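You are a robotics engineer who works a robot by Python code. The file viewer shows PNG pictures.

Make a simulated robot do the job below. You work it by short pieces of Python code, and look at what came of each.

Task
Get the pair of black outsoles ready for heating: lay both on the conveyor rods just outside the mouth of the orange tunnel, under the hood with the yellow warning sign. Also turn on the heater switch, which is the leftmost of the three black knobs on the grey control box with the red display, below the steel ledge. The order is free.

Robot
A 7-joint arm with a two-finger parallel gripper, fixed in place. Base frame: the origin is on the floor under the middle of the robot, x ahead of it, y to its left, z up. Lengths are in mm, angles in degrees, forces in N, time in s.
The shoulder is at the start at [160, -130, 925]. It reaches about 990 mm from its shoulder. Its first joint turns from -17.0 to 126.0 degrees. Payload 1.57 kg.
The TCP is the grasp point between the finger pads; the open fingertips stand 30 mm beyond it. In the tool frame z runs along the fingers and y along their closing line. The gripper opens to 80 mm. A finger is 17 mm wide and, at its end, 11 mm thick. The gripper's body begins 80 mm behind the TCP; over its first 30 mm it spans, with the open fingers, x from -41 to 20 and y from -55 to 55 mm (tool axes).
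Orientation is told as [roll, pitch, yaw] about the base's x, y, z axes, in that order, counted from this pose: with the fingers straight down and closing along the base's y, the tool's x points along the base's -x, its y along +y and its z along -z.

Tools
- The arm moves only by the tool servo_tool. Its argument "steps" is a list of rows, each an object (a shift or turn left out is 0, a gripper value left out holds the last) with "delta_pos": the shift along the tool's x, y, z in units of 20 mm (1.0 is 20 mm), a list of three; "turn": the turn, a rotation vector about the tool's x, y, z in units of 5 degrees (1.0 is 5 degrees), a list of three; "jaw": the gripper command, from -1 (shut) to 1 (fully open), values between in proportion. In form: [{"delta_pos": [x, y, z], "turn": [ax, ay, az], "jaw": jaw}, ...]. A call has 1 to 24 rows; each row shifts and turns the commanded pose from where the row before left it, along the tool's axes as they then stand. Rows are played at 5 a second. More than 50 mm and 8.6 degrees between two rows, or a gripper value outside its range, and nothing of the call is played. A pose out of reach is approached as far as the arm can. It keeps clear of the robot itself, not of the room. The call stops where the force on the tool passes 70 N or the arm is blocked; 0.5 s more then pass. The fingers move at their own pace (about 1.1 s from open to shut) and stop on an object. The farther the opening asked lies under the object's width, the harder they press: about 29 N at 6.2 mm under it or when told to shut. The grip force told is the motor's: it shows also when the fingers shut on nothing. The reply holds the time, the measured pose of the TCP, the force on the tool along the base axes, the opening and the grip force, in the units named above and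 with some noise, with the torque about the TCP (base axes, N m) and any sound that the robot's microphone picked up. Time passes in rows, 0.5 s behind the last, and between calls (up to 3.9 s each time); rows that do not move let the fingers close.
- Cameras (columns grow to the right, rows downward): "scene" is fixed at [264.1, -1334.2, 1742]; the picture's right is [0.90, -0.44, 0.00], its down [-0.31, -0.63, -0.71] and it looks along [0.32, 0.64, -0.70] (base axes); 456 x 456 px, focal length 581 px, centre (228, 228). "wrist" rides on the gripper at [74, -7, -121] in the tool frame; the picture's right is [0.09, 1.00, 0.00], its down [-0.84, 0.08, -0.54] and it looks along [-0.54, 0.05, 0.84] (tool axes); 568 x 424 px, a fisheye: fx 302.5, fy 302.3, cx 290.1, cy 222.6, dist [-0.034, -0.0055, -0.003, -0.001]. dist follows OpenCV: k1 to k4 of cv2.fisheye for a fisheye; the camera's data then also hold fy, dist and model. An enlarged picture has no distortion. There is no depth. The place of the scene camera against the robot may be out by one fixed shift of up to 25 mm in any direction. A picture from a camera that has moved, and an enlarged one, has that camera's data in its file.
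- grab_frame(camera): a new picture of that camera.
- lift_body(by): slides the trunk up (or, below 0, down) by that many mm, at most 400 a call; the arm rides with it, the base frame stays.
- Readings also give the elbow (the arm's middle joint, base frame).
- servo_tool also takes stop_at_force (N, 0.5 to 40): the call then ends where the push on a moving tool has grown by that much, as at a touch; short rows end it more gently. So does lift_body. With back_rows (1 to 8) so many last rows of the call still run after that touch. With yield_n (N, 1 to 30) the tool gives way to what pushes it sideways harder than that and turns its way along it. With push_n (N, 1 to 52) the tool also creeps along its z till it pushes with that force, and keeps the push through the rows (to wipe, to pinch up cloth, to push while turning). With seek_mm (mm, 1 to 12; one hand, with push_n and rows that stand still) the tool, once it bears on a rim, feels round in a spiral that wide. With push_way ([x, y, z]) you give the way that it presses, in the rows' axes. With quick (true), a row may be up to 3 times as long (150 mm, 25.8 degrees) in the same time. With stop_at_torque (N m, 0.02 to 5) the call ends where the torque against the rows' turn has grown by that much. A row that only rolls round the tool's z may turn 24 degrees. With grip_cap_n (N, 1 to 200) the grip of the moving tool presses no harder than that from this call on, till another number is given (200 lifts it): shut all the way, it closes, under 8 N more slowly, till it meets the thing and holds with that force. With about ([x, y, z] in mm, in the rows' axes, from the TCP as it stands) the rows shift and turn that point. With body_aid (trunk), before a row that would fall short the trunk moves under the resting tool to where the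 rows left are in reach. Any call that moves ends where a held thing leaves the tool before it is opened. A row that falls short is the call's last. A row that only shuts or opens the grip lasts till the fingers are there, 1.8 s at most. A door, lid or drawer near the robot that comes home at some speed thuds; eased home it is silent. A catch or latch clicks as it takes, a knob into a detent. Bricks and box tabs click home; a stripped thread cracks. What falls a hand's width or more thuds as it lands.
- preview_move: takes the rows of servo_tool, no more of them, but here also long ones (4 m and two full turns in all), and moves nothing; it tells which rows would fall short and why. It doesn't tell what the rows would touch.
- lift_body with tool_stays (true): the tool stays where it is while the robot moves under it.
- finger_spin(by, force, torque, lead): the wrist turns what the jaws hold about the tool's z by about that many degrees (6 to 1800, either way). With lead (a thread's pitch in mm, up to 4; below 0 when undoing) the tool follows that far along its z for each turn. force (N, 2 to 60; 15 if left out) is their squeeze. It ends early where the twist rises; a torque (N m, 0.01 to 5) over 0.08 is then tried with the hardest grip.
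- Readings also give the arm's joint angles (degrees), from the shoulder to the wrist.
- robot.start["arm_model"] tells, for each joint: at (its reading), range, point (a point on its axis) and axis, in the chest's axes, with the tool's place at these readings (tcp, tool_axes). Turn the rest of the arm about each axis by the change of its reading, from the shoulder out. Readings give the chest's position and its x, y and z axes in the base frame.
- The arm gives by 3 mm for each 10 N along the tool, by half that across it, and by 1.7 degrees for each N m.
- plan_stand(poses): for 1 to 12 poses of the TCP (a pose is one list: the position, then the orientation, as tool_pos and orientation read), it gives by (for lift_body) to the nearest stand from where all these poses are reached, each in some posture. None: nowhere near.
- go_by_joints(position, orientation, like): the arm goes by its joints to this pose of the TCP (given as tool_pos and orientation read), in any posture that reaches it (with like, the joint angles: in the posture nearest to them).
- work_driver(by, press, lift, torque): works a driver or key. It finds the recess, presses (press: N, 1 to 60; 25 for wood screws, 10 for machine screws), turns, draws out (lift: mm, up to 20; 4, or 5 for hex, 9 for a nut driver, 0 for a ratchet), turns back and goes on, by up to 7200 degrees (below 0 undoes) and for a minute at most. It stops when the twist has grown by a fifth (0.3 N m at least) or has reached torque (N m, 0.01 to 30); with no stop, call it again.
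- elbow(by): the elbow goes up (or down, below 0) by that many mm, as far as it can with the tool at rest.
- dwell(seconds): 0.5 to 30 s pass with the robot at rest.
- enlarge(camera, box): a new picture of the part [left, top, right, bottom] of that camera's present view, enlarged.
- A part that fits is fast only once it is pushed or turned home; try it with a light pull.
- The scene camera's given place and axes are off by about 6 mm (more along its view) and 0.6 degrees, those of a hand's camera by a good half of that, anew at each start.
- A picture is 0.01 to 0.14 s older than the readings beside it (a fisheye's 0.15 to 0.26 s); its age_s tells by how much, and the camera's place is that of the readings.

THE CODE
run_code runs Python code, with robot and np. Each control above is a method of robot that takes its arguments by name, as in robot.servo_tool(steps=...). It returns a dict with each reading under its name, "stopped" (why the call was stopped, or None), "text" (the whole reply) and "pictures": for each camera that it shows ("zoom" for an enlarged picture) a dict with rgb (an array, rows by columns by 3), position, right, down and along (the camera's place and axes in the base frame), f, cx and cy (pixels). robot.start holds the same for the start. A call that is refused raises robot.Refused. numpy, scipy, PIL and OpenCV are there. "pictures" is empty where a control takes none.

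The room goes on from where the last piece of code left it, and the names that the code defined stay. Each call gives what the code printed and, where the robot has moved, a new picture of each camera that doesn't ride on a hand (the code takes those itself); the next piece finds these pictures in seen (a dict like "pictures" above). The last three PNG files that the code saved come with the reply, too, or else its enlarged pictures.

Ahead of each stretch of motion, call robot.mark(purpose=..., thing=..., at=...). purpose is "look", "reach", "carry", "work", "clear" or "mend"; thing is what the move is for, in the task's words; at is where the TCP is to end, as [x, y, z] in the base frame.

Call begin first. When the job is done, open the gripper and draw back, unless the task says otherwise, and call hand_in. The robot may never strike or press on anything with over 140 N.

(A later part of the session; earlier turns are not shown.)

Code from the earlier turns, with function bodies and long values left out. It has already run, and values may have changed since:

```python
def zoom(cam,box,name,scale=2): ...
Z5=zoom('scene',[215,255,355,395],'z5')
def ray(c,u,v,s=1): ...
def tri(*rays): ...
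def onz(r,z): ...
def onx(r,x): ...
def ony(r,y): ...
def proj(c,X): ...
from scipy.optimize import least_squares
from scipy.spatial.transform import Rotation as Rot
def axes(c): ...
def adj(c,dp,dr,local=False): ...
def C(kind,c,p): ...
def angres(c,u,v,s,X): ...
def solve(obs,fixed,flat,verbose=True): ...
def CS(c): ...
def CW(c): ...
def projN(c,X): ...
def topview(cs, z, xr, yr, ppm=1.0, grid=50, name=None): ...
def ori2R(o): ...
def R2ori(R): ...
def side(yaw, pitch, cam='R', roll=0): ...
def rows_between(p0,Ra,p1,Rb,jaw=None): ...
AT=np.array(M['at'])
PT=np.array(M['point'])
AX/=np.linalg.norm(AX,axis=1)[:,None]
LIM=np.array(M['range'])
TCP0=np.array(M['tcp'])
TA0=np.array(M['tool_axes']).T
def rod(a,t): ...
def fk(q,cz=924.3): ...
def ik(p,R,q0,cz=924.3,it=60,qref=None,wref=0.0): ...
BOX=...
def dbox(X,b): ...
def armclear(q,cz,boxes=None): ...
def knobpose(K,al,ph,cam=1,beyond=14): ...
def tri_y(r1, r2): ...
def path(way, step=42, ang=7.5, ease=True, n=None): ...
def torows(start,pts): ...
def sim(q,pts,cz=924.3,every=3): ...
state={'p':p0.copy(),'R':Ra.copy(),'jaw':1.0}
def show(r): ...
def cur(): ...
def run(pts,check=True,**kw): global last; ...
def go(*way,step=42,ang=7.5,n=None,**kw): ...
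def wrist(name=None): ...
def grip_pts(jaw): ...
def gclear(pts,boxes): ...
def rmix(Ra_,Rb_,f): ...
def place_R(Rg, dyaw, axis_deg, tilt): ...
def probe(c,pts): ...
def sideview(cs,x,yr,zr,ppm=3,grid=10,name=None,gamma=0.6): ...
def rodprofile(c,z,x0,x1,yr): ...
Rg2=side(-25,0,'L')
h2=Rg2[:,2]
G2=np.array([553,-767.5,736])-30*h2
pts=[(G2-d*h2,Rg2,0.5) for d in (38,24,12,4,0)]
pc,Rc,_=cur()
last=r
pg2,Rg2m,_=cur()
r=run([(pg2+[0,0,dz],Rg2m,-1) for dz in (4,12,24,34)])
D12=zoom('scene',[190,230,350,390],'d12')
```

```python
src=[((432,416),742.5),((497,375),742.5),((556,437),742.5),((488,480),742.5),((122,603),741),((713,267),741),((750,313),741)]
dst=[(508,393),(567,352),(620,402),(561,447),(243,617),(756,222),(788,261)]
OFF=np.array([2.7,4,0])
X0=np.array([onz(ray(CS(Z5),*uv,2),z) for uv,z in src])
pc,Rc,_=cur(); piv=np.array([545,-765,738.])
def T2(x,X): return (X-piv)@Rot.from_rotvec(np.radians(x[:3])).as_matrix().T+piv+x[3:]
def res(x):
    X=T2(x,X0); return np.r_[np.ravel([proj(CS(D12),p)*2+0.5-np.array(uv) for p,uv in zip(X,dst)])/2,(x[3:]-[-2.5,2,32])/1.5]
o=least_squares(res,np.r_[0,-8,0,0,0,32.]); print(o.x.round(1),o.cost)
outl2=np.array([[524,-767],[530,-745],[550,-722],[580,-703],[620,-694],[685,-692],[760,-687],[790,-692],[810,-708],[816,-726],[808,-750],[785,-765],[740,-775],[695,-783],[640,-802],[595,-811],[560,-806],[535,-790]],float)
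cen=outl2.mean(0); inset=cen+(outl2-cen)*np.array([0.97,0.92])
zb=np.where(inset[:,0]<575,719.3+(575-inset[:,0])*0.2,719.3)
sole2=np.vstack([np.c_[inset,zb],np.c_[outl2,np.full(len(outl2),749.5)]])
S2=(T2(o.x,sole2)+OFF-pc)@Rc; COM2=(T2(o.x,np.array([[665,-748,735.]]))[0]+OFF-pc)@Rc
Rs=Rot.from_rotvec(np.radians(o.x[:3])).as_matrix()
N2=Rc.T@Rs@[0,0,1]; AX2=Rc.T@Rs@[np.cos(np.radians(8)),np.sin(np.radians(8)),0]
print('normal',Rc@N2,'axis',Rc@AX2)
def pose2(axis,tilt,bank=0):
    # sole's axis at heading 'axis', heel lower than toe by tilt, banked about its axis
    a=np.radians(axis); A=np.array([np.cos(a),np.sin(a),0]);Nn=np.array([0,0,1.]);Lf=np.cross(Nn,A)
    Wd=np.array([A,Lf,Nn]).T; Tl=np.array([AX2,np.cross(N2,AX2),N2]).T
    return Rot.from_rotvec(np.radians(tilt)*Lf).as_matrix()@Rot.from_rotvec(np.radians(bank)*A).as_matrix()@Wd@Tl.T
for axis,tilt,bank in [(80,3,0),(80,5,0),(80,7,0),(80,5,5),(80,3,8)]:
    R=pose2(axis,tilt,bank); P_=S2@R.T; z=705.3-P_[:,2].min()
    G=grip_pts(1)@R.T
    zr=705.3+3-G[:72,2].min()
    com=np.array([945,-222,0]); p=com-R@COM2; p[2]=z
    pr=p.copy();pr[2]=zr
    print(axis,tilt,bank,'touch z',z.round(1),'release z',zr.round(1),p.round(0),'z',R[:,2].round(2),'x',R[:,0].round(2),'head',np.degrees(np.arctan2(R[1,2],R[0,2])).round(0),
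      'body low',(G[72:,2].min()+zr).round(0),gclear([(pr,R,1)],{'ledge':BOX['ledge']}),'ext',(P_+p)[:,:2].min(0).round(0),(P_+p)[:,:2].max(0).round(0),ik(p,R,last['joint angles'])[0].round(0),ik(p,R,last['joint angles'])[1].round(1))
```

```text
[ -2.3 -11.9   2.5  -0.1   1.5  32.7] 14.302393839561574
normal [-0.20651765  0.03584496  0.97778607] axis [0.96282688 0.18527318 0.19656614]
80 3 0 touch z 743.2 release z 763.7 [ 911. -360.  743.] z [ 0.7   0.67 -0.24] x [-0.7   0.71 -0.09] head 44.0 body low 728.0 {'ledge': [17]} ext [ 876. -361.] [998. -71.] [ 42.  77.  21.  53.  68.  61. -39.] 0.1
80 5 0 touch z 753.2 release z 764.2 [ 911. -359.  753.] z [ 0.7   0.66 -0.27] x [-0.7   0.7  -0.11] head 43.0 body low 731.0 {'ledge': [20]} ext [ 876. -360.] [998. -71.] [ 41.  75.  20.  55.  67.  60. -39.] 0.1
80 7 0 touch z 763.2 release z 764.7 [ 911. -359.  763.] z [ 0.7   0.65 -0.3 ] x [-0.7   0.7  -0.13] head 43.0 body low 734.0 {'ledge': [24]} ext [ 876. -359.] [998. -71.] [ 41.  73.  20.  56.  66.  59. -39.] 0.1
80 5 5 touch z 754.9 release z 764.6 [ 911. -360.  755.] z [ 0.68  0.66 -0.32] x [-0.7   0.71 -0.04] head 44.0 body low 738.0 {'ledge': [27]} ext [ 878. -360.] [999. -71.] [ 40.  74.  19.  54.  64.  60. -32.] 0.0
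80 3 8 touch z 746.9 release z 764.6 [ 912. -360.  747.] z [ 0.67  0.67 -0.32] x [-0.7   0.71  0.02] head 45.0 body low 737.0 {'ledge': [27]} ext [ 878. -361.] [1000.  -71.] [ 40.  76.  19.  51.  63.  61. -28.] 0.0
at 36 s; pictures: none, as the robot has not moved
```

```python
Rpl2=pose2(82,7,3); P_=S2@Rpl2.T
PL2=np.array([943,-220,0.])-Rpl2@COM2; PL2[2]=705.3-P_[:,2].min(); print(PL2)
c0=cur()
way=[c0,(c0[0]+[22,25,30],rmix(c0[1],Rpl2,0.06),-1),(np.array([720,-555,815]),rmix(c0[1],Rpl2,0.55),-1),(np.array([880,-392,808]),rmix(c0[1],Rpl2,0.97),-1),(PL2+[0,0,20],Rpl2,-1)]
pts=path(way,step=29,ang=6); print(len(pts))
print('sole low',[int((S2@R.T+p)[:,2].min()) for p,R,j in pts])
print('sole xmax',[int((S2@R.T+p)[:,0].max()) for p,R,j in pts])
print('sole ymax',[int((S2@R.T+p)[:,1].max()) for p,R,j in pts])
print(gclear(pts,{k:BOX[k] for k in ('ledge','tunnel')}))
sim(np.array(last['joint angles']),pts,every=4)
print(robot.preview_move(steps=torows(c0,pts))['text'])
```

```text
[ 913.95742086 -357.84173231  763.73822671]
21
sole low [768, 785, 787, 789, 790, 791, 791, 791, 791, 790, 789, 785, 780, 775, 770, 765, 759, 754, 748, 733, 725]
sole xmax [816, 828, 840, 852, 865, 878, 891, 903, 913, 922, 929, 936, 943, 948, 953, 958, 963, 967, 973, 986, 993]
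sole ymax [-657, -630, -596, -560, -523, -487, -450, -415, -380, -347, -314, -282, -252, -222, -194, -167, -141, -118, -96, -77, -68]
{'ledge': [51, 67, 69, 67, 56, 47, 44, 47, 49, 51, 53, 54, 56, 57, 58, 59, 59, 59, 57, 49, 46], 'tunnel': [655, 639, 624, 607, 589, 571, 552, 533, 515, 497, 480, 462, 445, 427, 404, 382, 361, 340, 320, 302, 293]}
0 [ 531. -746.  782.] err 0.0 [ 90.  63.  24.  96. 119.  60. -82.] elb [ 179. -505. 1075.] [('ledge', 104.0), ('cab', 116.0)]
4 [ 600. -673.  809.] err 0.0 [ 84.  58.  25.  97. 108.  57. -77.] elb [ 213. -488. 1105.] [('ledge', 89.0), ('cab', 116.0)]
8 [ 686. -589.  815.] err 0.0 [ 75.  58.  25.  94.  96.  54. -69.] elb [ 269. -472. 1111.] [('ledge', 71.0), ('cab', 116.0)]
12 [ 768. -506.  815.] err 0.0 [ 64.  59.  24.  85.  83.  54. -57.] elb [ 335. -449. 1102.] [('ledge', 81.0), ('cab', 116.0)]
16 [ 849. -424.  811.] err 0.0 [ 50.  64.  21.  69.  69.  58. -42.] elb [ 411. -411. 1072.] [('ledge', 86.0), ('rods', 115.0)]
20 [ 914. -358.  784.] err 0.0 [ 40.  72.  19.  52.  63.  62. -32.] elb [ 471. -372. 1014.] [('ledge', 67.0), ('rods', 84.0)]
every row is in reach
at 36 s; pictures: scene
```

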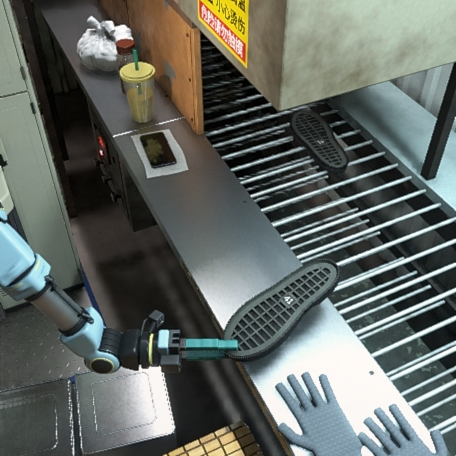

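```python
robot.mark(purpose='carry',thing='second black outsole',at=PL2.round(0).tolist())
r=run(pts)
W14=wrist('w14')
D13=zoom('scene',[200,70,370,240],'d13')
```

```text
{'stopped': None, 'clock': 41.4, 'tool_pos': [912.8, -357.4, 783.1], 'orientation': [70.8, -5.1, -42.8], 'force': [-0.1, -0.1, -3.1], 'torque': [-0.35, 0.06, 0.0], 'finger_gap': 18.9, 'grasp_force': 28.8, 'joint angles': [40.3, 71.7, 19.9, 52.9, 61.9, 61.0, -31.6], 'elbow': [470.0, -377.8, 1014.4], 'chest position': [161.0, -0.9, 925.2]}
["joints allow a turn about the tool's z of: [200.0, -150.0]"]
d13 2.68 times; it has an f, cx and cy of its own (456, 456, 3) {'position': array([  264.1, -1334.2,  1742. ]), 'right': array([ 0.8968, -0.4425,  0.    ]), 'down': array([-0.3099, -0.6281, -0.7137]), 'along': array([ 0.3158,  0.6401, -0.7004]), 'f': 1559.1, 'cx': 75.1, 'cy': 423.8, 'age_s': 0.072}
at 41 s; pictures: scene, w14.png, d13.png
```

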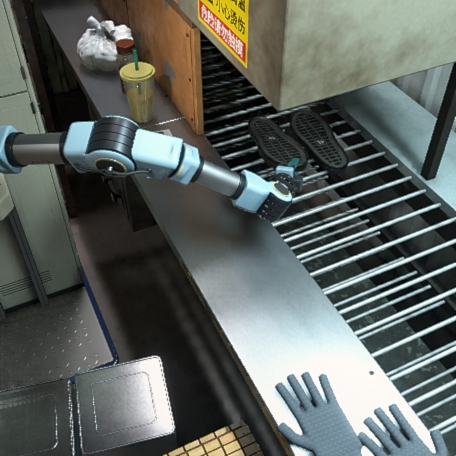

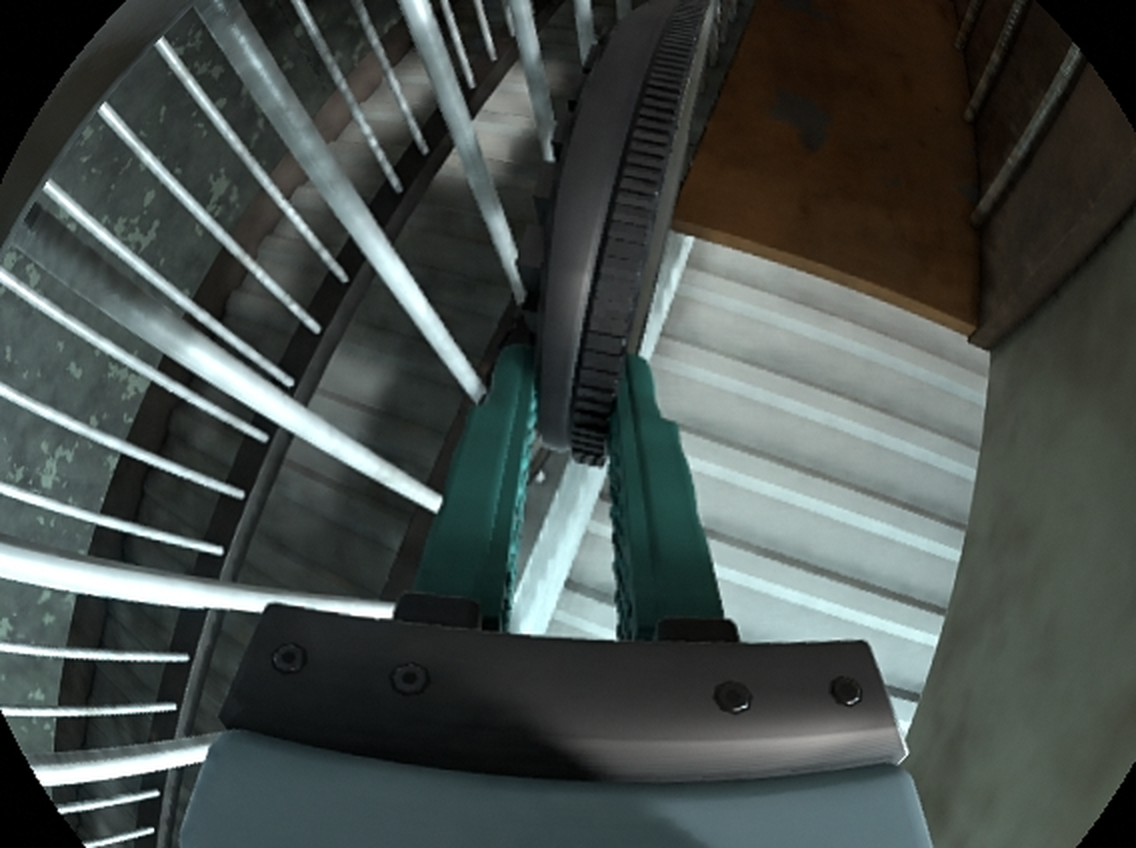

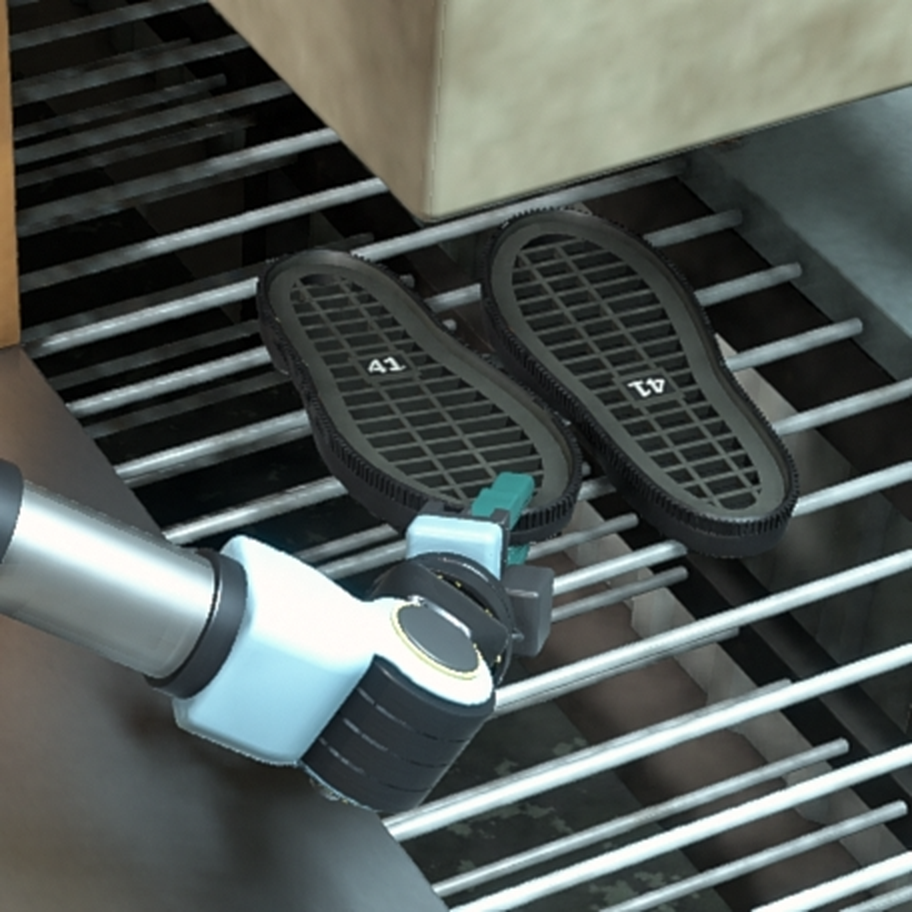

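```python
pc,Rc,_=cur()
zr=705.3+3.5-(grip_pts(1)@Rc.T)[:72,2].min(); print('release z',zr,'heel low now',(S2@Rc.T+pc)[:,2].min())
d=pc[2]-zr
pts=[(pc+[0,0,-f*d],Rc,-1) for f in (0.22,0.44,0.62,0.76,0.88,1.0)]
r=run(pts,stop_at_force=2)
W15=wrist('w15')
D14=zoom('scene',[220,80,360,220],'d14')
```

```text
release z 765.4737867312764 heel low now 724.4722990974147
{'stopped': None, 'clock': 43.0, 'tool_pos': [914.7, -359.2, 766.9], 'orientation': [70.8, -5.1, -42.7], 'force': [-0.1, 1.0, -2.5], 'torque': [-0.32, 0.08, -0.02], 'finger_gap': 18.9, 'grasp_force': 28.9, 'joint angles': [40.2, 73.8, 20.0, 51.6, 61.7, 61.0, -32.4], 'elbow': [469.6, -376.0, 999.6], 'chest position': [161.0, -0.9, 925.2]}
["joints allow a turn about the tool's z of: [200.0, -150.0]"]
d14 3.26 times; it has an f, cx and cy of its own (456, 456, 3) {'position': array([  264.1, -1334.2,  1742. ]), 'right': array([ 0.8968, -0.4425,  0.    ]), 'down': array([-0.3099, -0.6281, -0.7137]), 'along': array([ 0.3158,  0.6401, -0.7004]), 'f': 1893.1, 'cx': 26.1, 'cy': 482.1, 'age_s': 0.075}
at 43 s; pictures: scene, w15.png, d14.png
```

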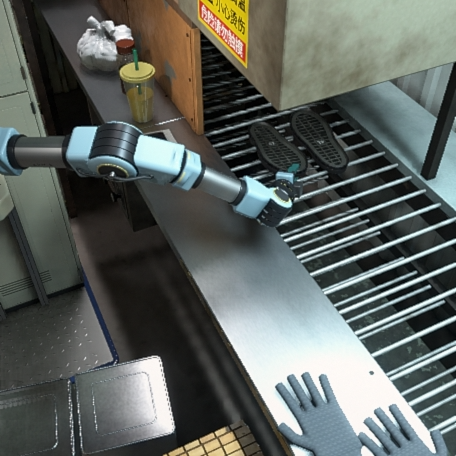

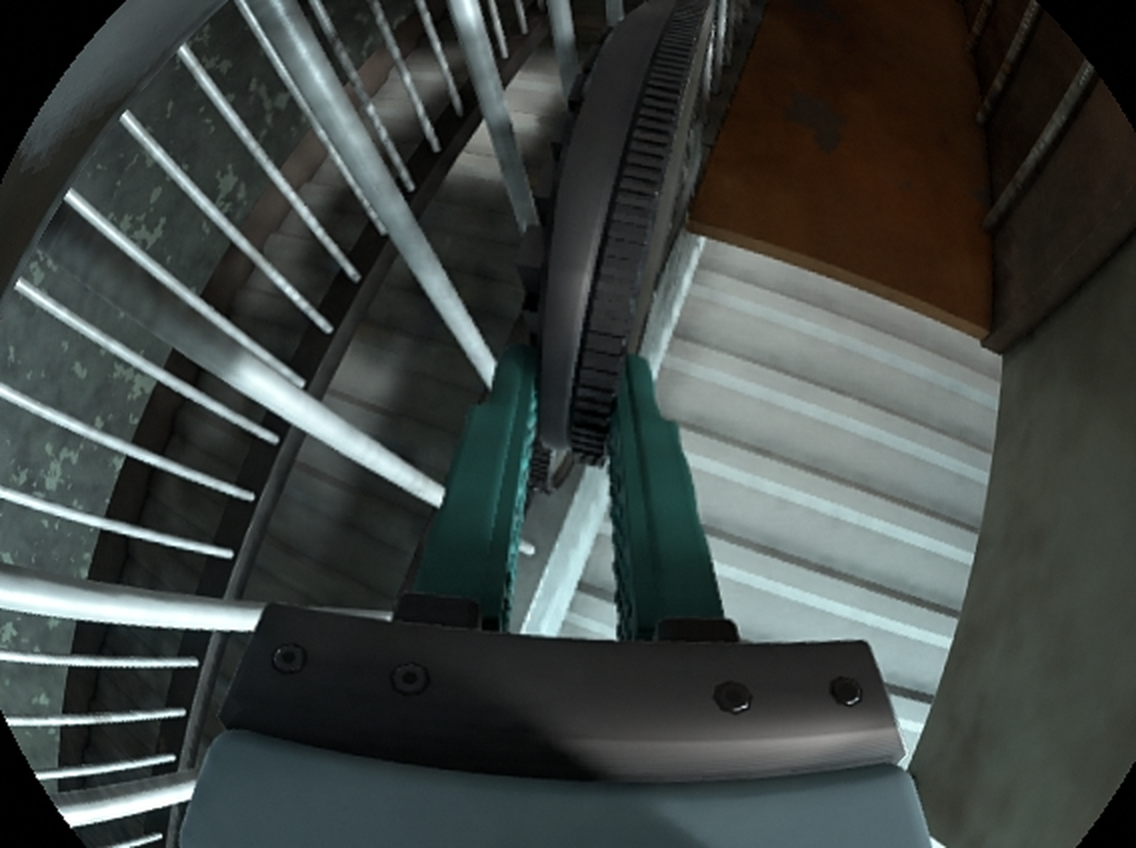

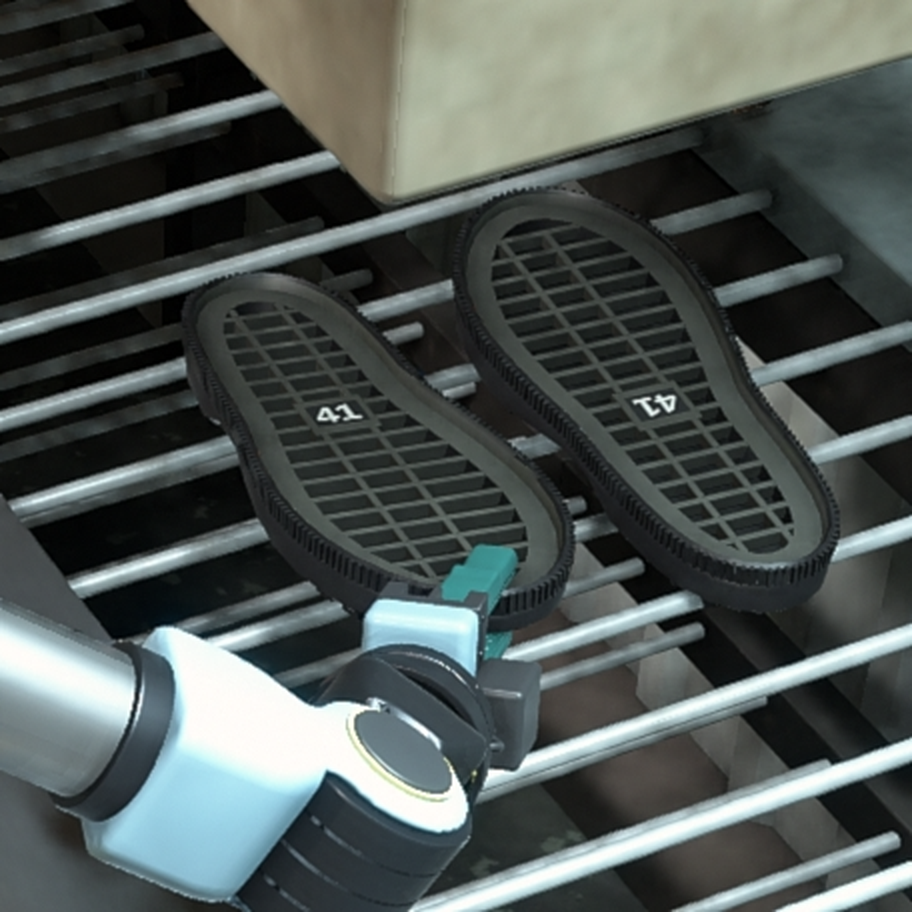

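```python
pc,Rc,_=cur()
r=run([(pc+[0,0,-dz],Rc,-1) for dz in (2,4,5.5,7,8.5,10,11.5,13)],stop_at_force=1.5)
W15=wrist('w15')
```

```text
{'stopped': "stopped in row 5: the force on the tool changed by as much as was asked; the commanded pose now lies on the row's line, as far along as the tool got", 'clock': 44.6, 'tool_pos': [914.0, -359.2, 761.8], 'orientation': [70.9, -4.9, -42.8], 'force': [-0.3, -0.2, -1.0], 'torque': [-0.19, 0.03, -0.02], 'finger_gap': 18.9, 'grasp_force': 29.4, 'joint angles': [40.3, 74.5, 20.2, 51.2, 61.8, 61.1, -32.6], 'elbow': [472.0, -374.8, 998.7], 'chest position': [161.0, -1.0, 925.2]}
["joints allow a turn about the tool's z of: [200.0, -150.0]", "stopped in row 5: the force on the tool changed by as much as was asked; the commanded pose now lies on the row's line, as far along as the tool got"]
at 45 s; pictures: scene, w15.png
```

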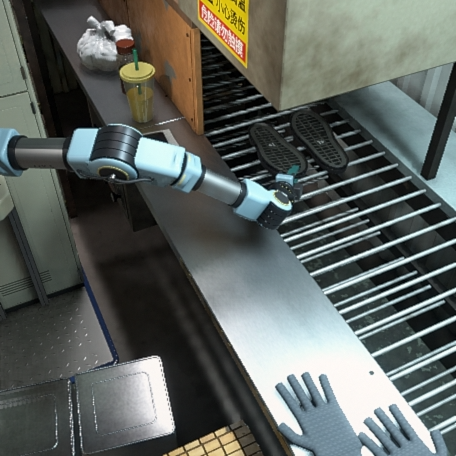

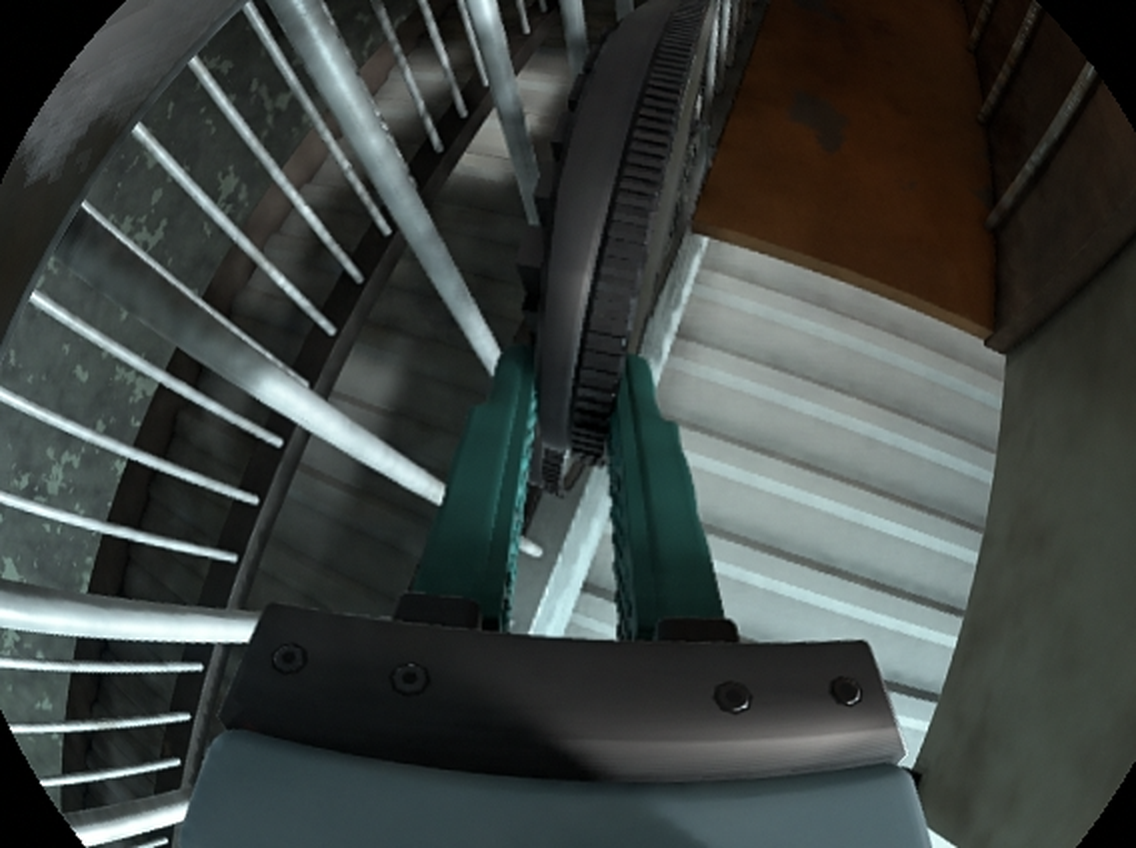

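```python
pc,Rc,_=cur()
h=Rc[:,2].copy();h[2]=0;h/=np.linalg.norm(h)
robot.mark(purpose='clear',thing='second black outsole',at=(pc-62*h+[0,0,18]).round(0).tolist())
pts=[(pc,Rc,j) for j in (-0.3,-0.05,0.2,0.45,0.7)]+[(pc-d*h+[0,0,dz],Rc,0.7) for d,dz in [(2,0.5),(9,1),(18,1),(28,1),(38,2),(50,7),(62,18)]]
r=run(pts)
W16=wrist('w16')
D15=zoom('scene',[220,80,360,220],'d15')
```

```text
{'stopped': None, 'clock': 48.2, 'tool_pos': [870.5, -402.6, 779.5], 'orientation': [70.7, -4.8, -42.9], 'force': [-0.2, -0.3, -0.3], 'torque': [0.03, -0.02, 0.0], 'finger_gap': 68.2, 'grasp_force': 0.1, 'joint angles': [45.9, 70.7, 20.0, 56.4, 60.5, 64.3, -34.2], 'elbow': [442.6, -402.3, 1022.0], 'chest position': [160.9, -1.0, 925.3]}
["joints allow a turn about the tool's z of: [210.0, -180.0]"]
d15 3.26 times; it has an f, cx and cy of its own (456, 456, 3) {'position': array([  264.1, -1334.2,  1742. ]), 'right': array([ 0.8968, -0.4425,  0.    ]), 'down': array([-0.3099, -0.6281, -0.7137]), 'along': array([ 0.3158,  0.6401, -0.7004]), 'f': 1893.1, 'cx': 26.1, 'cy': 482.1, 'age_s': 0.106}
at 48 s; pictures: scene, w16.png, d15.png
```

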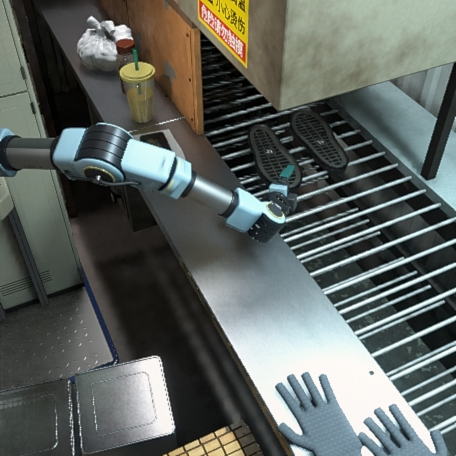

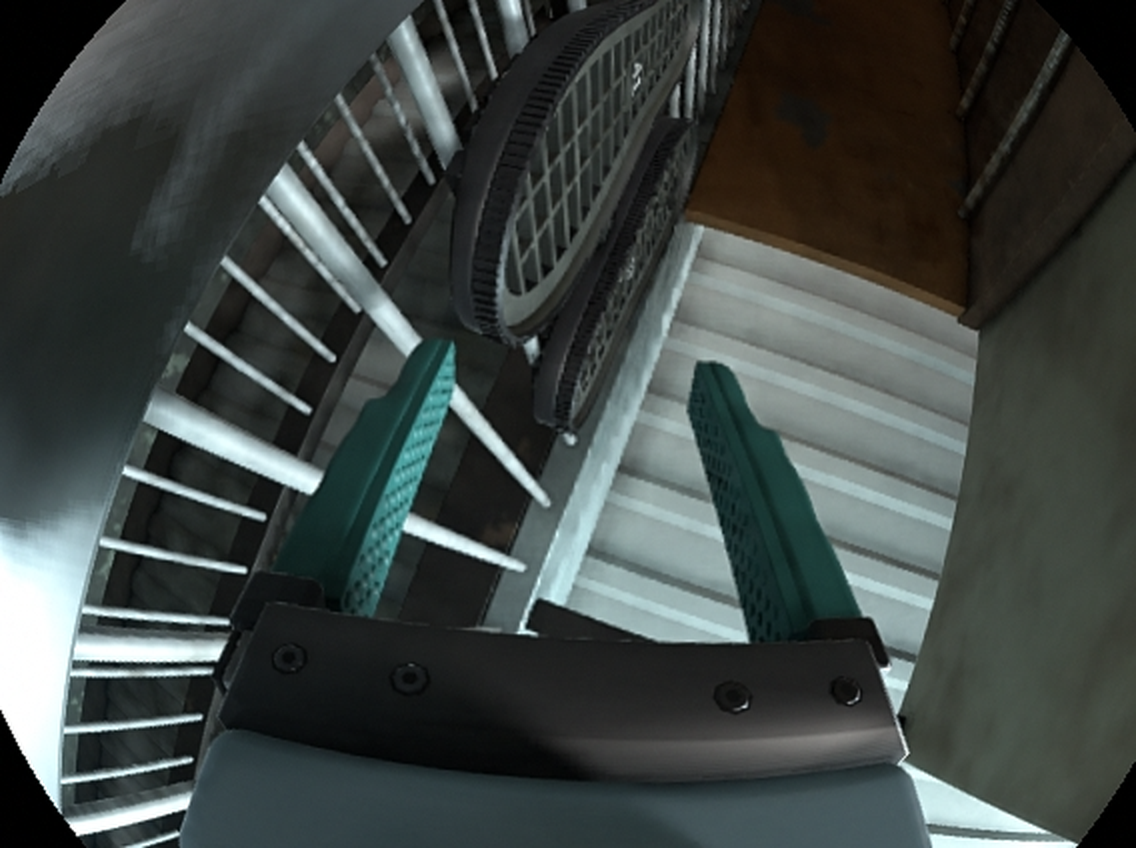

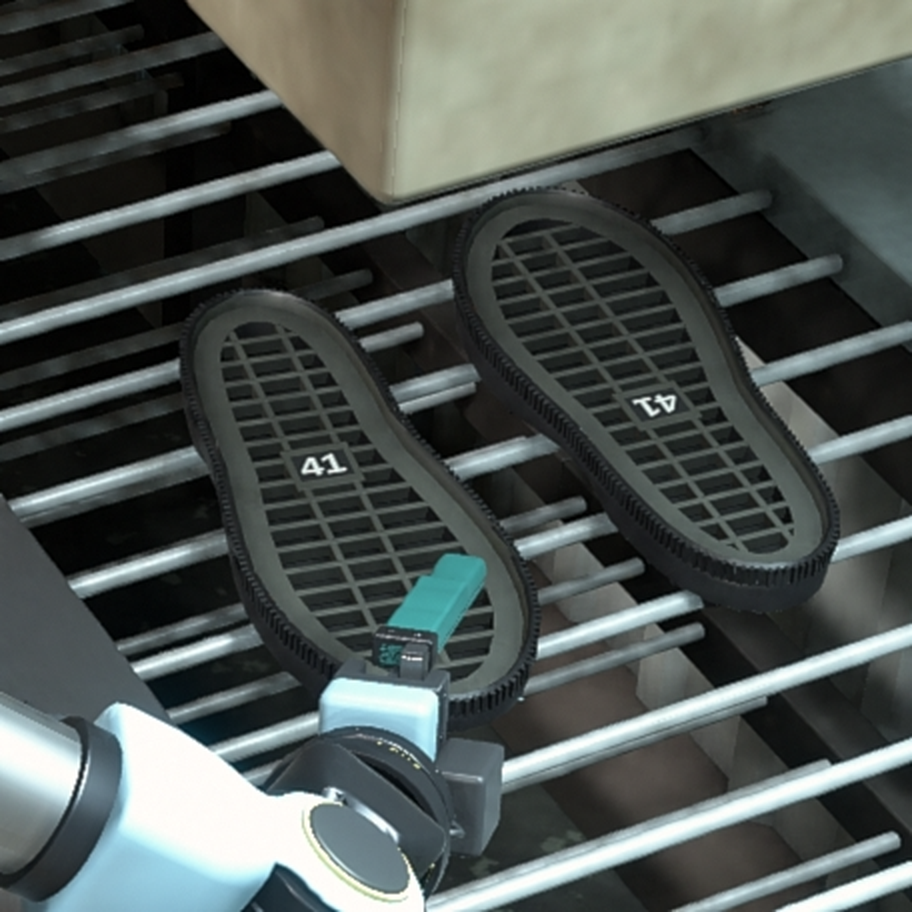

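```python
topview([CS(D15)],734,(800,1260),(-420,-20),2.2,grid=20,name='t1.png')
K=np.array([551,345,428.])
def kR(al,ph): return knobpose(K,al,ph)[1]
def ps(p,R): return robot.plan_stand(poses=[list(map(float,p))+R2ori(R)])['text']
for al in (26,28,30,32):
    print(al,[(ph,ps(*knobpose(K,al,ph,beyond=18))) for ph in (25,50,75,82,88,94)])
for al in (5,12,20):
    print('lane',al,[(x,ps([x,230,520],kR(al,70))) for x in (480,490,500,510,520,530)])
```

```text
26 [(25, 'by: 0.0'), (50, 'by: 0.0'), (75, 'by: 0.0'), (82, 'by: 0.0'), (88, 'by: 0.0'), (94, 'by: None')]
28 [(25, 'by: 0.0'), (50, 'by: 0.0'), (75, 'by: 0.0'), (82, 'by: 0.0'), (88, 'by: 0.0'), (94, 'by: None')]
30 [(25, 'by: 0.0'), (50, 'by: 0.0'), (75, 'by: 0.0'), (82, 'by: 0.0'), (88, 'by: -100.0'), (94, 'by: None')]
32 [(25, 'by: None'), (50, 'by: None'), (75, 'by: None'), (82, 'by: 0.0'), (88, 'by: -100.0'), (94, 'by: None')]
lane 5 [(480, 'by: None'), (490, 'by: None'), (500, 'by: 0.0'), (510, 'by: 0.0'), (520, 'by: 0.0'), (530, 'by: 0.0')]
lane 12 [(480, 'by: None'), (490, 'by: None'), (500, 'by: None'), (510, 'by: 0.0'), (520, 'by: 0.0'), (530, 'by: 0.0')]
lane 20 [(480, 'by: None'), (490, 'by: None'), (500, 'by: None'), (510, 'by: None'), (520, 'by: None'), (530, 'by: 0.0')]
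at 48 s; pictures: scene, t1.png
```

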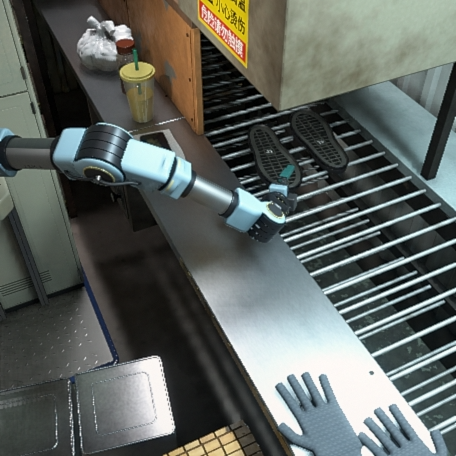

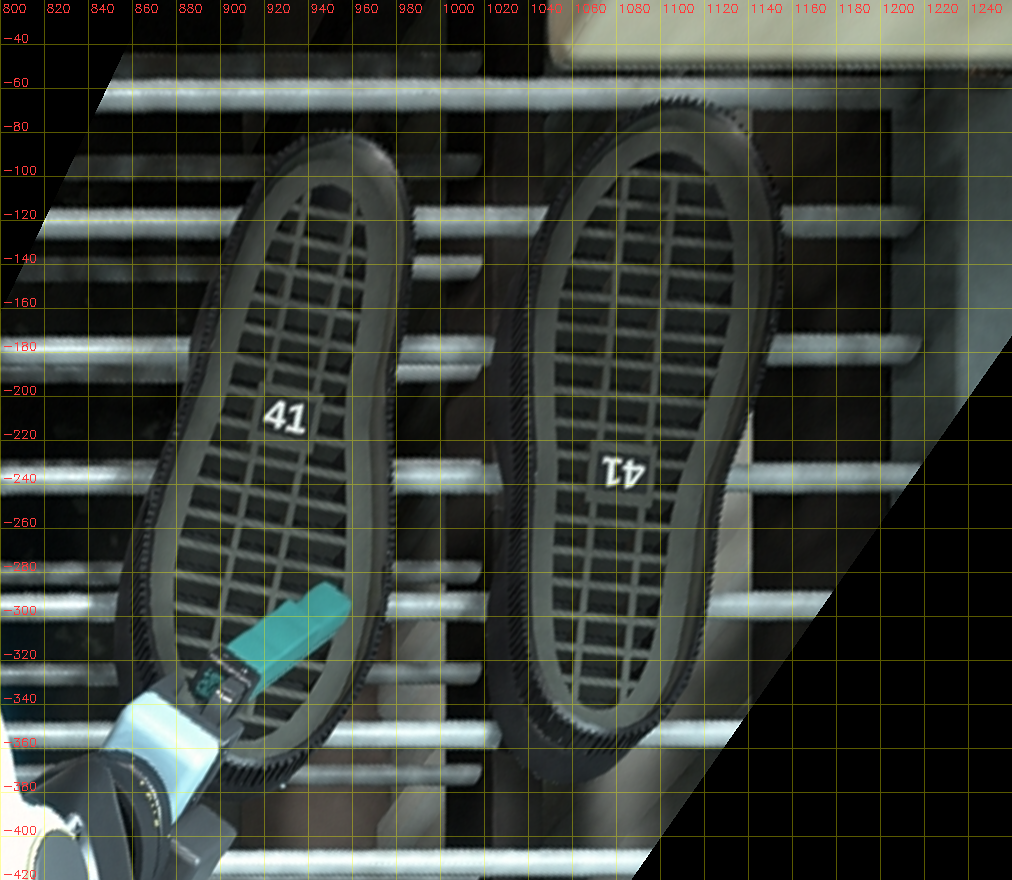

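```python
import time
KM=[np.array([[0,-a[2],a[1]],[a[2],0,-a[0]],[-a[1],a[0],0]]) for a in AX];KM2=[k@k for k in KM];I3=np.eye(3)
def fk2(q,cz=925.):
    th=np.radians(q-AT);sn=np.sin(th);cs=1-np.cos(th)
    R=I3;t=np.array([160.7,0.,cz]);pts=np.empty((7,3));axs=np.empty((7,3))
    for i in range(7):
        w_=R@PT[i]+t;pts[i]=w_;axs[i]=R@AX[i]
        R=R@(I3+sn[i]*KM[i]+cs[i]*KM2[i]);t=w_-R@PT[i]
    return R@TCP0+t,R@TA0,pts,axs
def track(q,pts,sub=2,cz=925.):
    out=[]
    for p,R,j in pts:
        for k in range(sub+1):
            t,Rt,P_,A_=fk2(q,cz)
            E=R@Rt.T; e=np.r_[(p-t)/300,0.5*np.array([E[2,1]-E[1,2],E[0,2]-E[2,0],E[1,0]-E[0,1]])]
            if k==sub: break
            d=(t-P_)/300
            J=np.empty((6,7));J[0]=A_[:,1]*d[:,2]-A_[:,2]*d[:,1];J[1]=A_[:,2]*d[:,0]-A_[:,0]*d[:,2];J[2]=A_[:,0]*d[:,1]-A_[:,1]*d[:,0];J[3:]=A_.T
            q=q+np.degrees(J.T@np.linalg.solve(J@J.T+2e-4*np.eye(6),e))
        out.append((q,np.abs(e).max()*300,t,Rt,P_))
    return out
BX2=dict(BOX);BX2['ledge']=([559,-1500,686],[806,900,720]);BX2['ctl']=([556,60,360],[800,430,700]);BX2['soles']=([860,-380,700],[1160,-60,737]);BX2['phone']=([585,-170,700],[725,50,732]);BX2['hood']=([773,-500,1075],[1300,300,1600]);BX2['col']=([-100,-190,150],[215,50,870])
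BL=np.array([b[0] for b in BX2.values()],float);BH=np.array([b[1] for b in BX2.values()],float);BN=list(BX2)
FR=np.linspace(0,1,7)[:,None]
GP=grip_pts(0.6)[:72+45]
def clear2(t,R,P_):
    S=np.vstack([P_[1]+(P_[3]-P_[1])*FR[3:],P_[3]+(P_[4]-P_[3])*FR[::3],P_[4]+(P_[5]-P_[4])*FR,P_[5]+(t-R[:,2]*130-P_[5])*FR[::3],t+R@[78,-7,-128]])
    rad=np.r_[[55,55,58,62],[62,58,52],[45,40,40,40,45,48,50],[50,45,42],25]
    G=GP@R.T+t
    S=np.vstack([S,G]);rad=np.r_[rad,np.zeros(len(G))]
    D=np.maximum(BL[:,None]-S[None],S[None]-BH[:,None])
    d=np.linalg.norm(np.maximum(D,0),axis=-1)+np.minimum(D.max(-1),0)-rad
    return d.min(1)
def report(q,pts,every=2):
    for i,(qq,e,t,R,P_) in enumerate(track(q,pts,3)):
        if i%every==0 or i==len(pts)-1:
            c=clear2(t,R,P_);k=np.argsort(c)[:2]
            print(i,t.round(0),round(e,1),qq.round(0),'elb',P_[3].round(0),[(BN[a],int(c[a])) for a in k])
    return qq
qn=np.array(last['joint angles']);c0=cur()
PRE=(np.array([527,322,500.]),kR(18,78),0.5)
way=[c0,(np.array([760,-370,830.]),rmix(c0[1],kR(12,60),0.25),0.6),(np.array([540,-200,800.]),rmix(c0[1],kR(12,60),0.8),0.5),(np.array([510,-60,600.]),kR(12,60),0.5),(np.array([518,150,520.]),kR(12,68),0.5),PRE]
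t0=time.time();pts=path(way);print(len(pts));q=report(qn,pts);print(time.time()-t0)
```

```text
27
0 [ 852. -399.  791.] 0.0 [ 47.  67.  20.  62.  60.  64. -36.] elb [ 432. -404. 1049.] [('soles', 8), ('ledge', 38)]
2 [ 781. -378.  827.] 0.0 [ 51.  54.  19.  80.  57.  63. -43.] elb [ 391. -391. 1131.] [('ledge', 56), ('soles', 74)]
4 [ 709. -345.  829.] 0.0 [ 53.  45.  18.  95.  54.  60. -51.] elb [ 357. -370. 1186.] [('ledge', 57), ('rods', 109)]
6 [ 631. -296.  822.] 0.0 [ 55.  35.  19. 112.  53.  54. -59.] elb [ 323. -337. 1233.] [('ledge', 50), ('phone', 124)]
8 [ 567. -240.  811.] 0.0 [ 54.  27.  20. 127.  53.  47. -66.] elb [ 299. -299. 1266.] [('ledge', 40), ('phone', 82)]
10 [ 536. -189.  794.] 0.0 [ 51.  24.  22. 135.  55.  38. -69.] elb [ 296. -273. 1279.] [('ledge', 29), ('phone', 49)]
12 [ 522. -146.  734.] 0.0 [ 50.  33.  29. 141.  67.  24. -83.] elb [ 334. -306. 1246.] [('ledge', 21), ('phone', 45)]
14 [ 512. -103.  650.] 1.5 [  40.   47.   26.  142.  114.   17. -131.] elb [ 412. -323. 1177.] [('ledge', 25), ('phone', 51)]
16 [510. -49. 593.] 0.0 [  20.   54.   15.  140.  135.   27. -145.] elb [ 490. -239. 1133.] [('ledge', 25), ('phone', 51)]
18 [512.  21. 557.] 0.0 [   3.   59.   13.  137.  152.   32. -148.] elb [ 524. -139. 1103.] [('ctl', 29), ('ledge', 29)]
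20 [516. 102. 531.] 0.0 [ -12.   62.   13.  130.  166.   31. -147.] elb [ 523.  -42. 1083.] [('cab', 12), ('ctl', 16)]
22 [519. 181. 515.] 0.0 [ -27.   63.   11.  122.  179.   26. -146.] elb [ 491.   49. 1074.] [('cab', -1), ('ctl', 14)]
24 [524. 261. 504.] 0.0 [ -45.   64.    4.  111.  194.   18. -146.] elb [ 429.  139. 1064.] [('cab', -62), ('ctl', 14)]
26 [527. 322. 500.] 0.0 [ -59.   67.   -6.  100.  205.    7. -146.] elb [ 363.  198. 1047.] [('cab', -103), ('ctl', 11)]
0.11861014366149902
at 48 s; pictures: none, as the robot has not moved
```

```python
def manifold(p,R,cz,q0):
    q=np.array(q0,float)
    for k in range(30): q=track(q,[(p,R,0)],1,cz)[0][0]
    res=[];nprev=None
    for k in range(400):
        t,Rt,P_,A_=fk2(q,cz); J=np.vstack([np.cross(A_,t-P_).T/300,A_.T]); n=np.linalg.svd(J)[2][-1]
        if nprev is not None and n@nprev<0: n=-n
        nprev=n; q=track(q+n*4,[(p,R,0)],2,cz)[0][0]
        qq=(q+180)%360-180
        res.append(qq)
        if k>20 and np.abs((qq-res[0]+180)%360-180).max()<3: break
    return res
def flipw(q):
    q=q.copy();q[4]+=180;q[5]*=-1;q[6]+=180;return (q+180)%360-180
for cz in (925,1050,750):
  for name,(p,R) in dict(g80=knobpose(K,28,80,beyond=18),g30=knobpose(K,28,30,beyond=18)).items():
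    print('---',cz,name)
    q0,e=ik(p,R,[0,128,80,90,10,-70,-60],cz)
    k=0
    for q in manifold(p,R,cz,q0):
        if q[5]>0:q=flipw(q)
        if np.all((q>=LIM[:,0])&(q<=LIM[:,1])):
            t,Rt,P_,_=fk2(q,cz);c=dict(zip(BN,clear2(t,Rt,P_)))
            if c['cab']>-5:
                if k%2==0: print(q.round(0),'elb',P_[3].round(0),{a:int(c[a]) for a in ('cab','ledge','ctl','cup')})
                k+=1
```

```text
tl': -8, 'cup': 121}
[ -8. 128.  87.  90.  22. -84. -76.] elb [467. -49. 674.] {'cab': 11, 'ledge': 30, 'ctl': -8, 'cup': 104}
[ -8. 124.  83.  90.  26. -83. -72.] elb [481. -45. 694.] {'cab': 11, 'ledge': 15, 'ctl': -8, 'cup': 87}
--- 925 g30
[ 23. 140.  70.  98. -15. -34. -45.] elb [ 402. -191.  607.] {'cab': 11, 'ledge': 113, 'ctl': -8, 'cup': 197}
[ 21. 137.  68.  98. -17. -36. -38.] elb [ 419. -190.  620.] {'cab': 11, 'ledge': 92, 'ctl': -8, 'cup': 197}
[ 19. 134.  66.  98. -19. -37. -32.] elb [ 436. -186.  634.] {'cab': 11, 'ledge': 71, 'ctl': -8, 'cup': 195}
[ 17. 131.  64.  98. -21. -38. -26.] elb [ 452. -181.  650.] {'cab': 11, 'ledge': 50, 'ctl': -8, 'cup': 188}
[ 14. 127.  61.  98. -23. -40. -20.] elb [ 468. -174.  666.] {'cab': 11, 'ledge': 31, 'ctl': -8, 'cup': 177}
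[ 12. 124.  59.  98. -24. -41. -14.] elb [ 483. -165.  683.] {'cab': 11, 'ledge': 14, 'ctl': -8, 'cup': 165}
[ 10. 121.  56.  98. -25. -43.  -8.] elb [ 497. -154.  701.] {'cab': 11, 'ledge': 0, 'ctl': -8, 'cup': 148}
[  7. 117.  54.  98. -26. -45.  -2.] elb [ 509. -141.  720.] {'cab': 11, 'ledge': -11, 'ctl': -8, 'cup': 130}
[  4. 114.  51.  98. -26. -47.   4.] elb [ 519. -125.  739.] {'cab': 11, 'ledge': -18, 'ctl': -8, 'cup': 112}
[  1. 111.  48.  98. -26. -49.  10.] elb [ 528. -108.  757.] {'cab': 11, 'ledge': -24, 'ctl': -8, 'cup': 95}
[ -2. 108.  45.  98. -26. -51.  15.] elb [534. -90. 776.] {'cab': 11, 'ledge': -27, 'ctl': -8, 'cup': 78}
[ -5. 105.  41.  98. -26. -53.  21.] elb [538. -69. 793.] {'cab': 11, 'ledge': -23, 'ctl': -8, 'cup': 63}
[ -9. 102.  38.  98. -25. -55.  26.] elb [540. -48. 810.] {'cab': 11, 'ledge': -24, 'ctl': -8, 'cup': 51}
[-12. 100.  34.  98. -24. -57.  31.] elb [539. -26. 826.] {'cab': 11, 'ledge': -22, 'ctl': -11, 'cup': 43}
[ 29. 151.  76.  98.  -5. -32. -68.] elb [ 341. -186.  567.] {'cab': -4, 'ledge': 144, 'ctl': -8, 'cup': 197}
[ 27. 148.  74.  98.  -8. -33. -61.] elb [ 358. -189.  577.] {'cab': 1, 'ledge': 144, 'ctl': -8, 'cup': 197}
[ 25. 145.  73.  98. -11. -33. -55.] elb [ 375. -191.  588.] {'cab': 7, 'ledge': 144, 'ctl': -8, 'cup': 197}
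[ 24. 142.  71.  98. -13. -34. -49.] elb [ 392. -192.  599.] {'cab': 11, 'ledge': 126, 'ctl': -8, 'cup': 197}
--- 1050 g80
[-13. 132.  81.  72.  19. -68. -71.] elb [439. -24. 776.] {'cab': 11, 'ledge': 47, 'ctl': -8, 'cup': 104}
[-13. 135.  86.  72.  16. -69. -75.] elb [426. -30. 762.] {'cab': 7, 'ledge': 58, 'ctl': -8, 'cup': 115}
[-13. 139.  91.  72.  13. -70. -79.] elb [411. -34. 748.] {'cab': -3, 'ledge': 69, 'ctl': -8, 'cup': 128}
[-14. 129.  77.  72.  22. -67. -68.] elb [448. -19. 789.] {'cab': 11, 'ledge': 40, 'ctl': -8, 'cup': 96}
--- 1050 g30
[ 18. 152.  76.  75. -38. -18. -31.] elb [ 345. -151.  691.] {'cab': -4, 'ledge': 134, 'ctl': -8, 'cup': 197}
[ 17. 150.  73.  75. -41. -20. -24.] elb [ 358. -151.  698.] {'cab': 0, 'ledge': 123, 'ctl': -8, 'cup': 197}
[ 15. 147.  71.  75. -43. -22. -18.] elb [ 371. -150.  706.] {'cab': 6, 'ledge': 110, 'ctl': -8, 'cup': 197}
[ 14. 144.  68.  75. -45. -24. -12.] elb [ 386. -148.  715.] {'cab': 10, 'ledge': 97, 'ctl': -8, 'cup': 192}
[ 12. 141.  65.  75. -46. -26.  -6.] elb [ 402. -143.  726.] {'cab': 11, 'ledge': 83, 'ctl': -8, 'cup': 184}
[  9. 138.  62.  75. -46. -29.  -0.] elb [ 417. -137.  738.] {'cab': 11, 'ledge': 69, 'ctl': -8, 'cup': 173}
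[  7. 135.  59.  75. -46. -32.   5.] elb [ 432. -128.  751.] {'cab': 11, 'ledge': 55, 'ctl': -8, 'cup': 161}
[  4. 132.  56.  75. -46. -35.  10.] elb [ 446. -118.  764.] {'cab': 11, 'ledge': 43, 'ctl': -8, 'cup': 146}
[  1. 129.  52.  75. -45. -38.  15.] elb [ 459. -105.  778.] {'cab': 11, 'ledge': 32, 'ctl': -8, 'cup': 130}
[ -2. 126.  49.  75. -43. -41.  20.] elb [469. -90. 792.] {'cab': 11, 'ledge': 24, 'ctl': -8, 'cup': 115}
[ -5. 123.  45.  75. -41. -44.  25.] elb [478. -74. 806.] {'cab': 11, 'ledge': 17, 'ctl': -8, 'cup': 101}
[ -8. 121.  41.  75. -40. -46.  29.] elb [484. -56. 819.] {'cab': 11, 'ledge': 12, 'ctl': -8, 'cup': 89}
[-12. 118.  37.  75. -37. -49.  34.] elb [488. -37. 832.] {'cab': 11, 'ledge': 10, 'ctl': -8, 'cup': 79}
--- 750 g80
[ -8. 111.  92. 104.  41. -97. -70.] elb [529. -38. 610.] {'cab': 11, 'ledge': 19, 'ctl': -18, 'cup': 90}
[ -8. 106.  88. 104.  44. -94. -67.] elb [537. -37. 635.] {'cab': 11, 'ledge': -6, 'ctl': -24, 'cup': 72}
[ -8. 102.  85. 104.  47. -91. -64.] elb [544. -35. 661.] {'cab': 11, 'ledge': -32, 'ctl': -29, 'cup': 56}
[ -9.  98.  81. 104.  50. -87. -61.] elb [548. -31. 688.] {'cab': 11, 'ledge': -50, 'ctl': -32, 'cup': 41}
[-10.  94.  77. 104.  53. -83. -58.] elb [550. -25. 715.] {'cab': 11, 'ledge': -52, 'ctl': -33, 'cup': 31}
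[-11.  90.  73. 104.  56. -80. -55.] elb [549. -18. 742.] {'cab': 11, 'ledge': -41, 'ctl': -31, 'cup': 26}
[-12.  86.  69. 104.  59. -75. -52.] elb [546. -10. 768.] {'cab': 11, 'ledge': -27, 'ctl': -18, 'cup': 25}
[-14.  82.  65. 104.  61. -71. -50.] elb [541.   0. 793.] {'cab': 11, 'ledge': -14, 'ctl': -8, 'cup': 26}
[ -14.  132.  115.  104.   19. -109.  -92.] elb [453. -20. 493.] {'cab': 11, 'ledge': 80, 'ctl': -8, 'cup': 145}
[ -12.  129.  111.  104.   23. -108.  -88.] elb [468. -26. 509.] {'cab': 11, 'ledge': 80, 'ctl': -8, 'cup': 145}
[ -11.  125.  107.  104.   26. -106.  -85.] elb [483. -30. 527.] {'cab': 11, 'ledge': 80, 'ctl': -8, 'cup': 145}
[ -10.  122.  103.  104.   30. -104.  -81.] elb [497. -34. 546.] {'cab': 11, 'ledge': 78, 'ctl': -8, 'cup': 141}
[  -9.  118.   99.  104.   34. -102.  -77.] elb [509. -37. 568.] {'cab': 11, 'ledge': 65, 'ctl': -8, 'cup': 123}
[  -8.  114.   95.  104.   38. -100.  -73.] elb [521. -38. 591.] {'cab': 11, 'ledge': 40, 'ctl': -12, 'cup': 105}
--- 750 g30
[ 19. 128.  79. 119.   5. -54. -51.] elb [ 469. -197.  497.] {'cab': 11, 'ledge': 144, 'ctl': -8, 'cup': 197}
[ 18. 124.  77. 119.   3. -54. -45.] elb [ 487. -196.  520.] {'cab': 11, 'ledge': 118, 'ctl': -8, 'cup': 197}
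[ 17. 119.  74. 119.   2. -54. -39.] elb [ 503. -194.  544.] {'cab': 11, 'ledge': 90, 'ctl': -8, 'cup': 197}
[ 15. 115.  72. 119.   1. -54. -33.] elb [ 517. -189.  569.] {'cab': 11, 'ledge': 62, 'ctl': -8, 'cup': 190}
[ 14. 111.  69. 119.  -0. -54. -27.] elb [ 530. -183.  594.] {'cab': 11, 'ledge': 34, 'ctl': -8, 'cup': 178}
[ 12. 107.  67. 119.  -2. -54. -21.] elb [ 541. -175.  619.] {'cab': 11, 'ledge': 7, 'ctl': -8, 'cup': 165}
[ 10. 103.  64. 119.  -3. -54. -15.] elb [ 549. -164.  644.] {'cab': 11, 'ledge': -18, 'ctl': -8, 'cup': 147}
[  8.  99.  62. 119.  -4. -54.  -9.] elb [ 556. -152.  669.] {'cab': 11, 'ledge': -44, 'ctl': -8, 'cup': 128}
[  6.  95.  59. 119.  -5. -54.  -3.] elb [ 561. -138.  694.] {'cab': 11, 'ledge': -64, 'ctl': -8, 'cup': 110}
[  4.  92.  56. 119.  -6. -55.   3.] elb [ 564. -123.  718.] {'cab': 11, 'ledge': -64, 'ctl': -8, 'cup': 93}
[  1.  88.  53. 119.  -7. -56.   8.] elb [ 564. -107.  741.] {'cab': 11, 'ledge': -54, 'ctl': -8, 'cup': 76}
[ -2.  85.  49. 119.  -8. -56.  14.] elb [563. -89. 763.] {'cab': 11, 'ledge': -52, 'ctl': -8, 'cup': 62}
[ -5.  81.  46. 119.  -9. -57.  20.] elb [559. -70. 784.] {'cab': 11, 'ledge': -36, 'ctl': -8, 'cup': 50}
[ -8.  78.  42. 119. -10. -58.  25.] elb [554. -50. 803.] {'cab': 11, 'ledge': -32, 'ctl': -14, 'cup': 42}
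[-11.  76.  39. 119. -10. -59.  31.] elb [546. -30. 821.] {'cab': 11, 'ledge': -26, 'ctl': -14, 'cup': 39}
[-15.  73.  35. 119. -11. -59.  36.] elb [537.  -9. 836.] {'cab': 11, 'ledge': -16, 'ctl': -8, 'cup': 39}
[ 21. 151.  95. 119.  10. -58. -82.] elb [ 359. -164.  400.] {'cab': 3, 'ledge': 144, 'ctl': -8, 'cup': 197}
[ 21. 147.  91. 119.   9. -57. -77.] elb [ 381. -175.  414.] {'cab': 9, 'ledge': 144, 'ctl': -8, 'cup': 197}
[ 21. 142.  88. 119.   8. -56. -71.] elb [ 403. -183.  431.] {'cab': 11, 'ledge': 144, 'ctl': -8, 'cup': 197}
[ 21. 138.  85. 119.   7. -55. -65.] elb [ 425. -190.  450.] {'cab': 11, 'ledge': 144, 'ctl': -8, 'cup': 197}
[ 20. 133.  83. 119.   6. -55. -59.] elb [ 445. -194.  470.] {'cab': 11, 'ledge': 144, 'ctl': -8, 'cup': 197}
[ 19. 129.  80. 119.   5. -54. -53.] elb [ 464. -196.  491.] {'cab': 11, 'ledge': 144, 'ctl': -8, 'cup': 197}
at 48 s; pictures: none, as the robot has not moved
```

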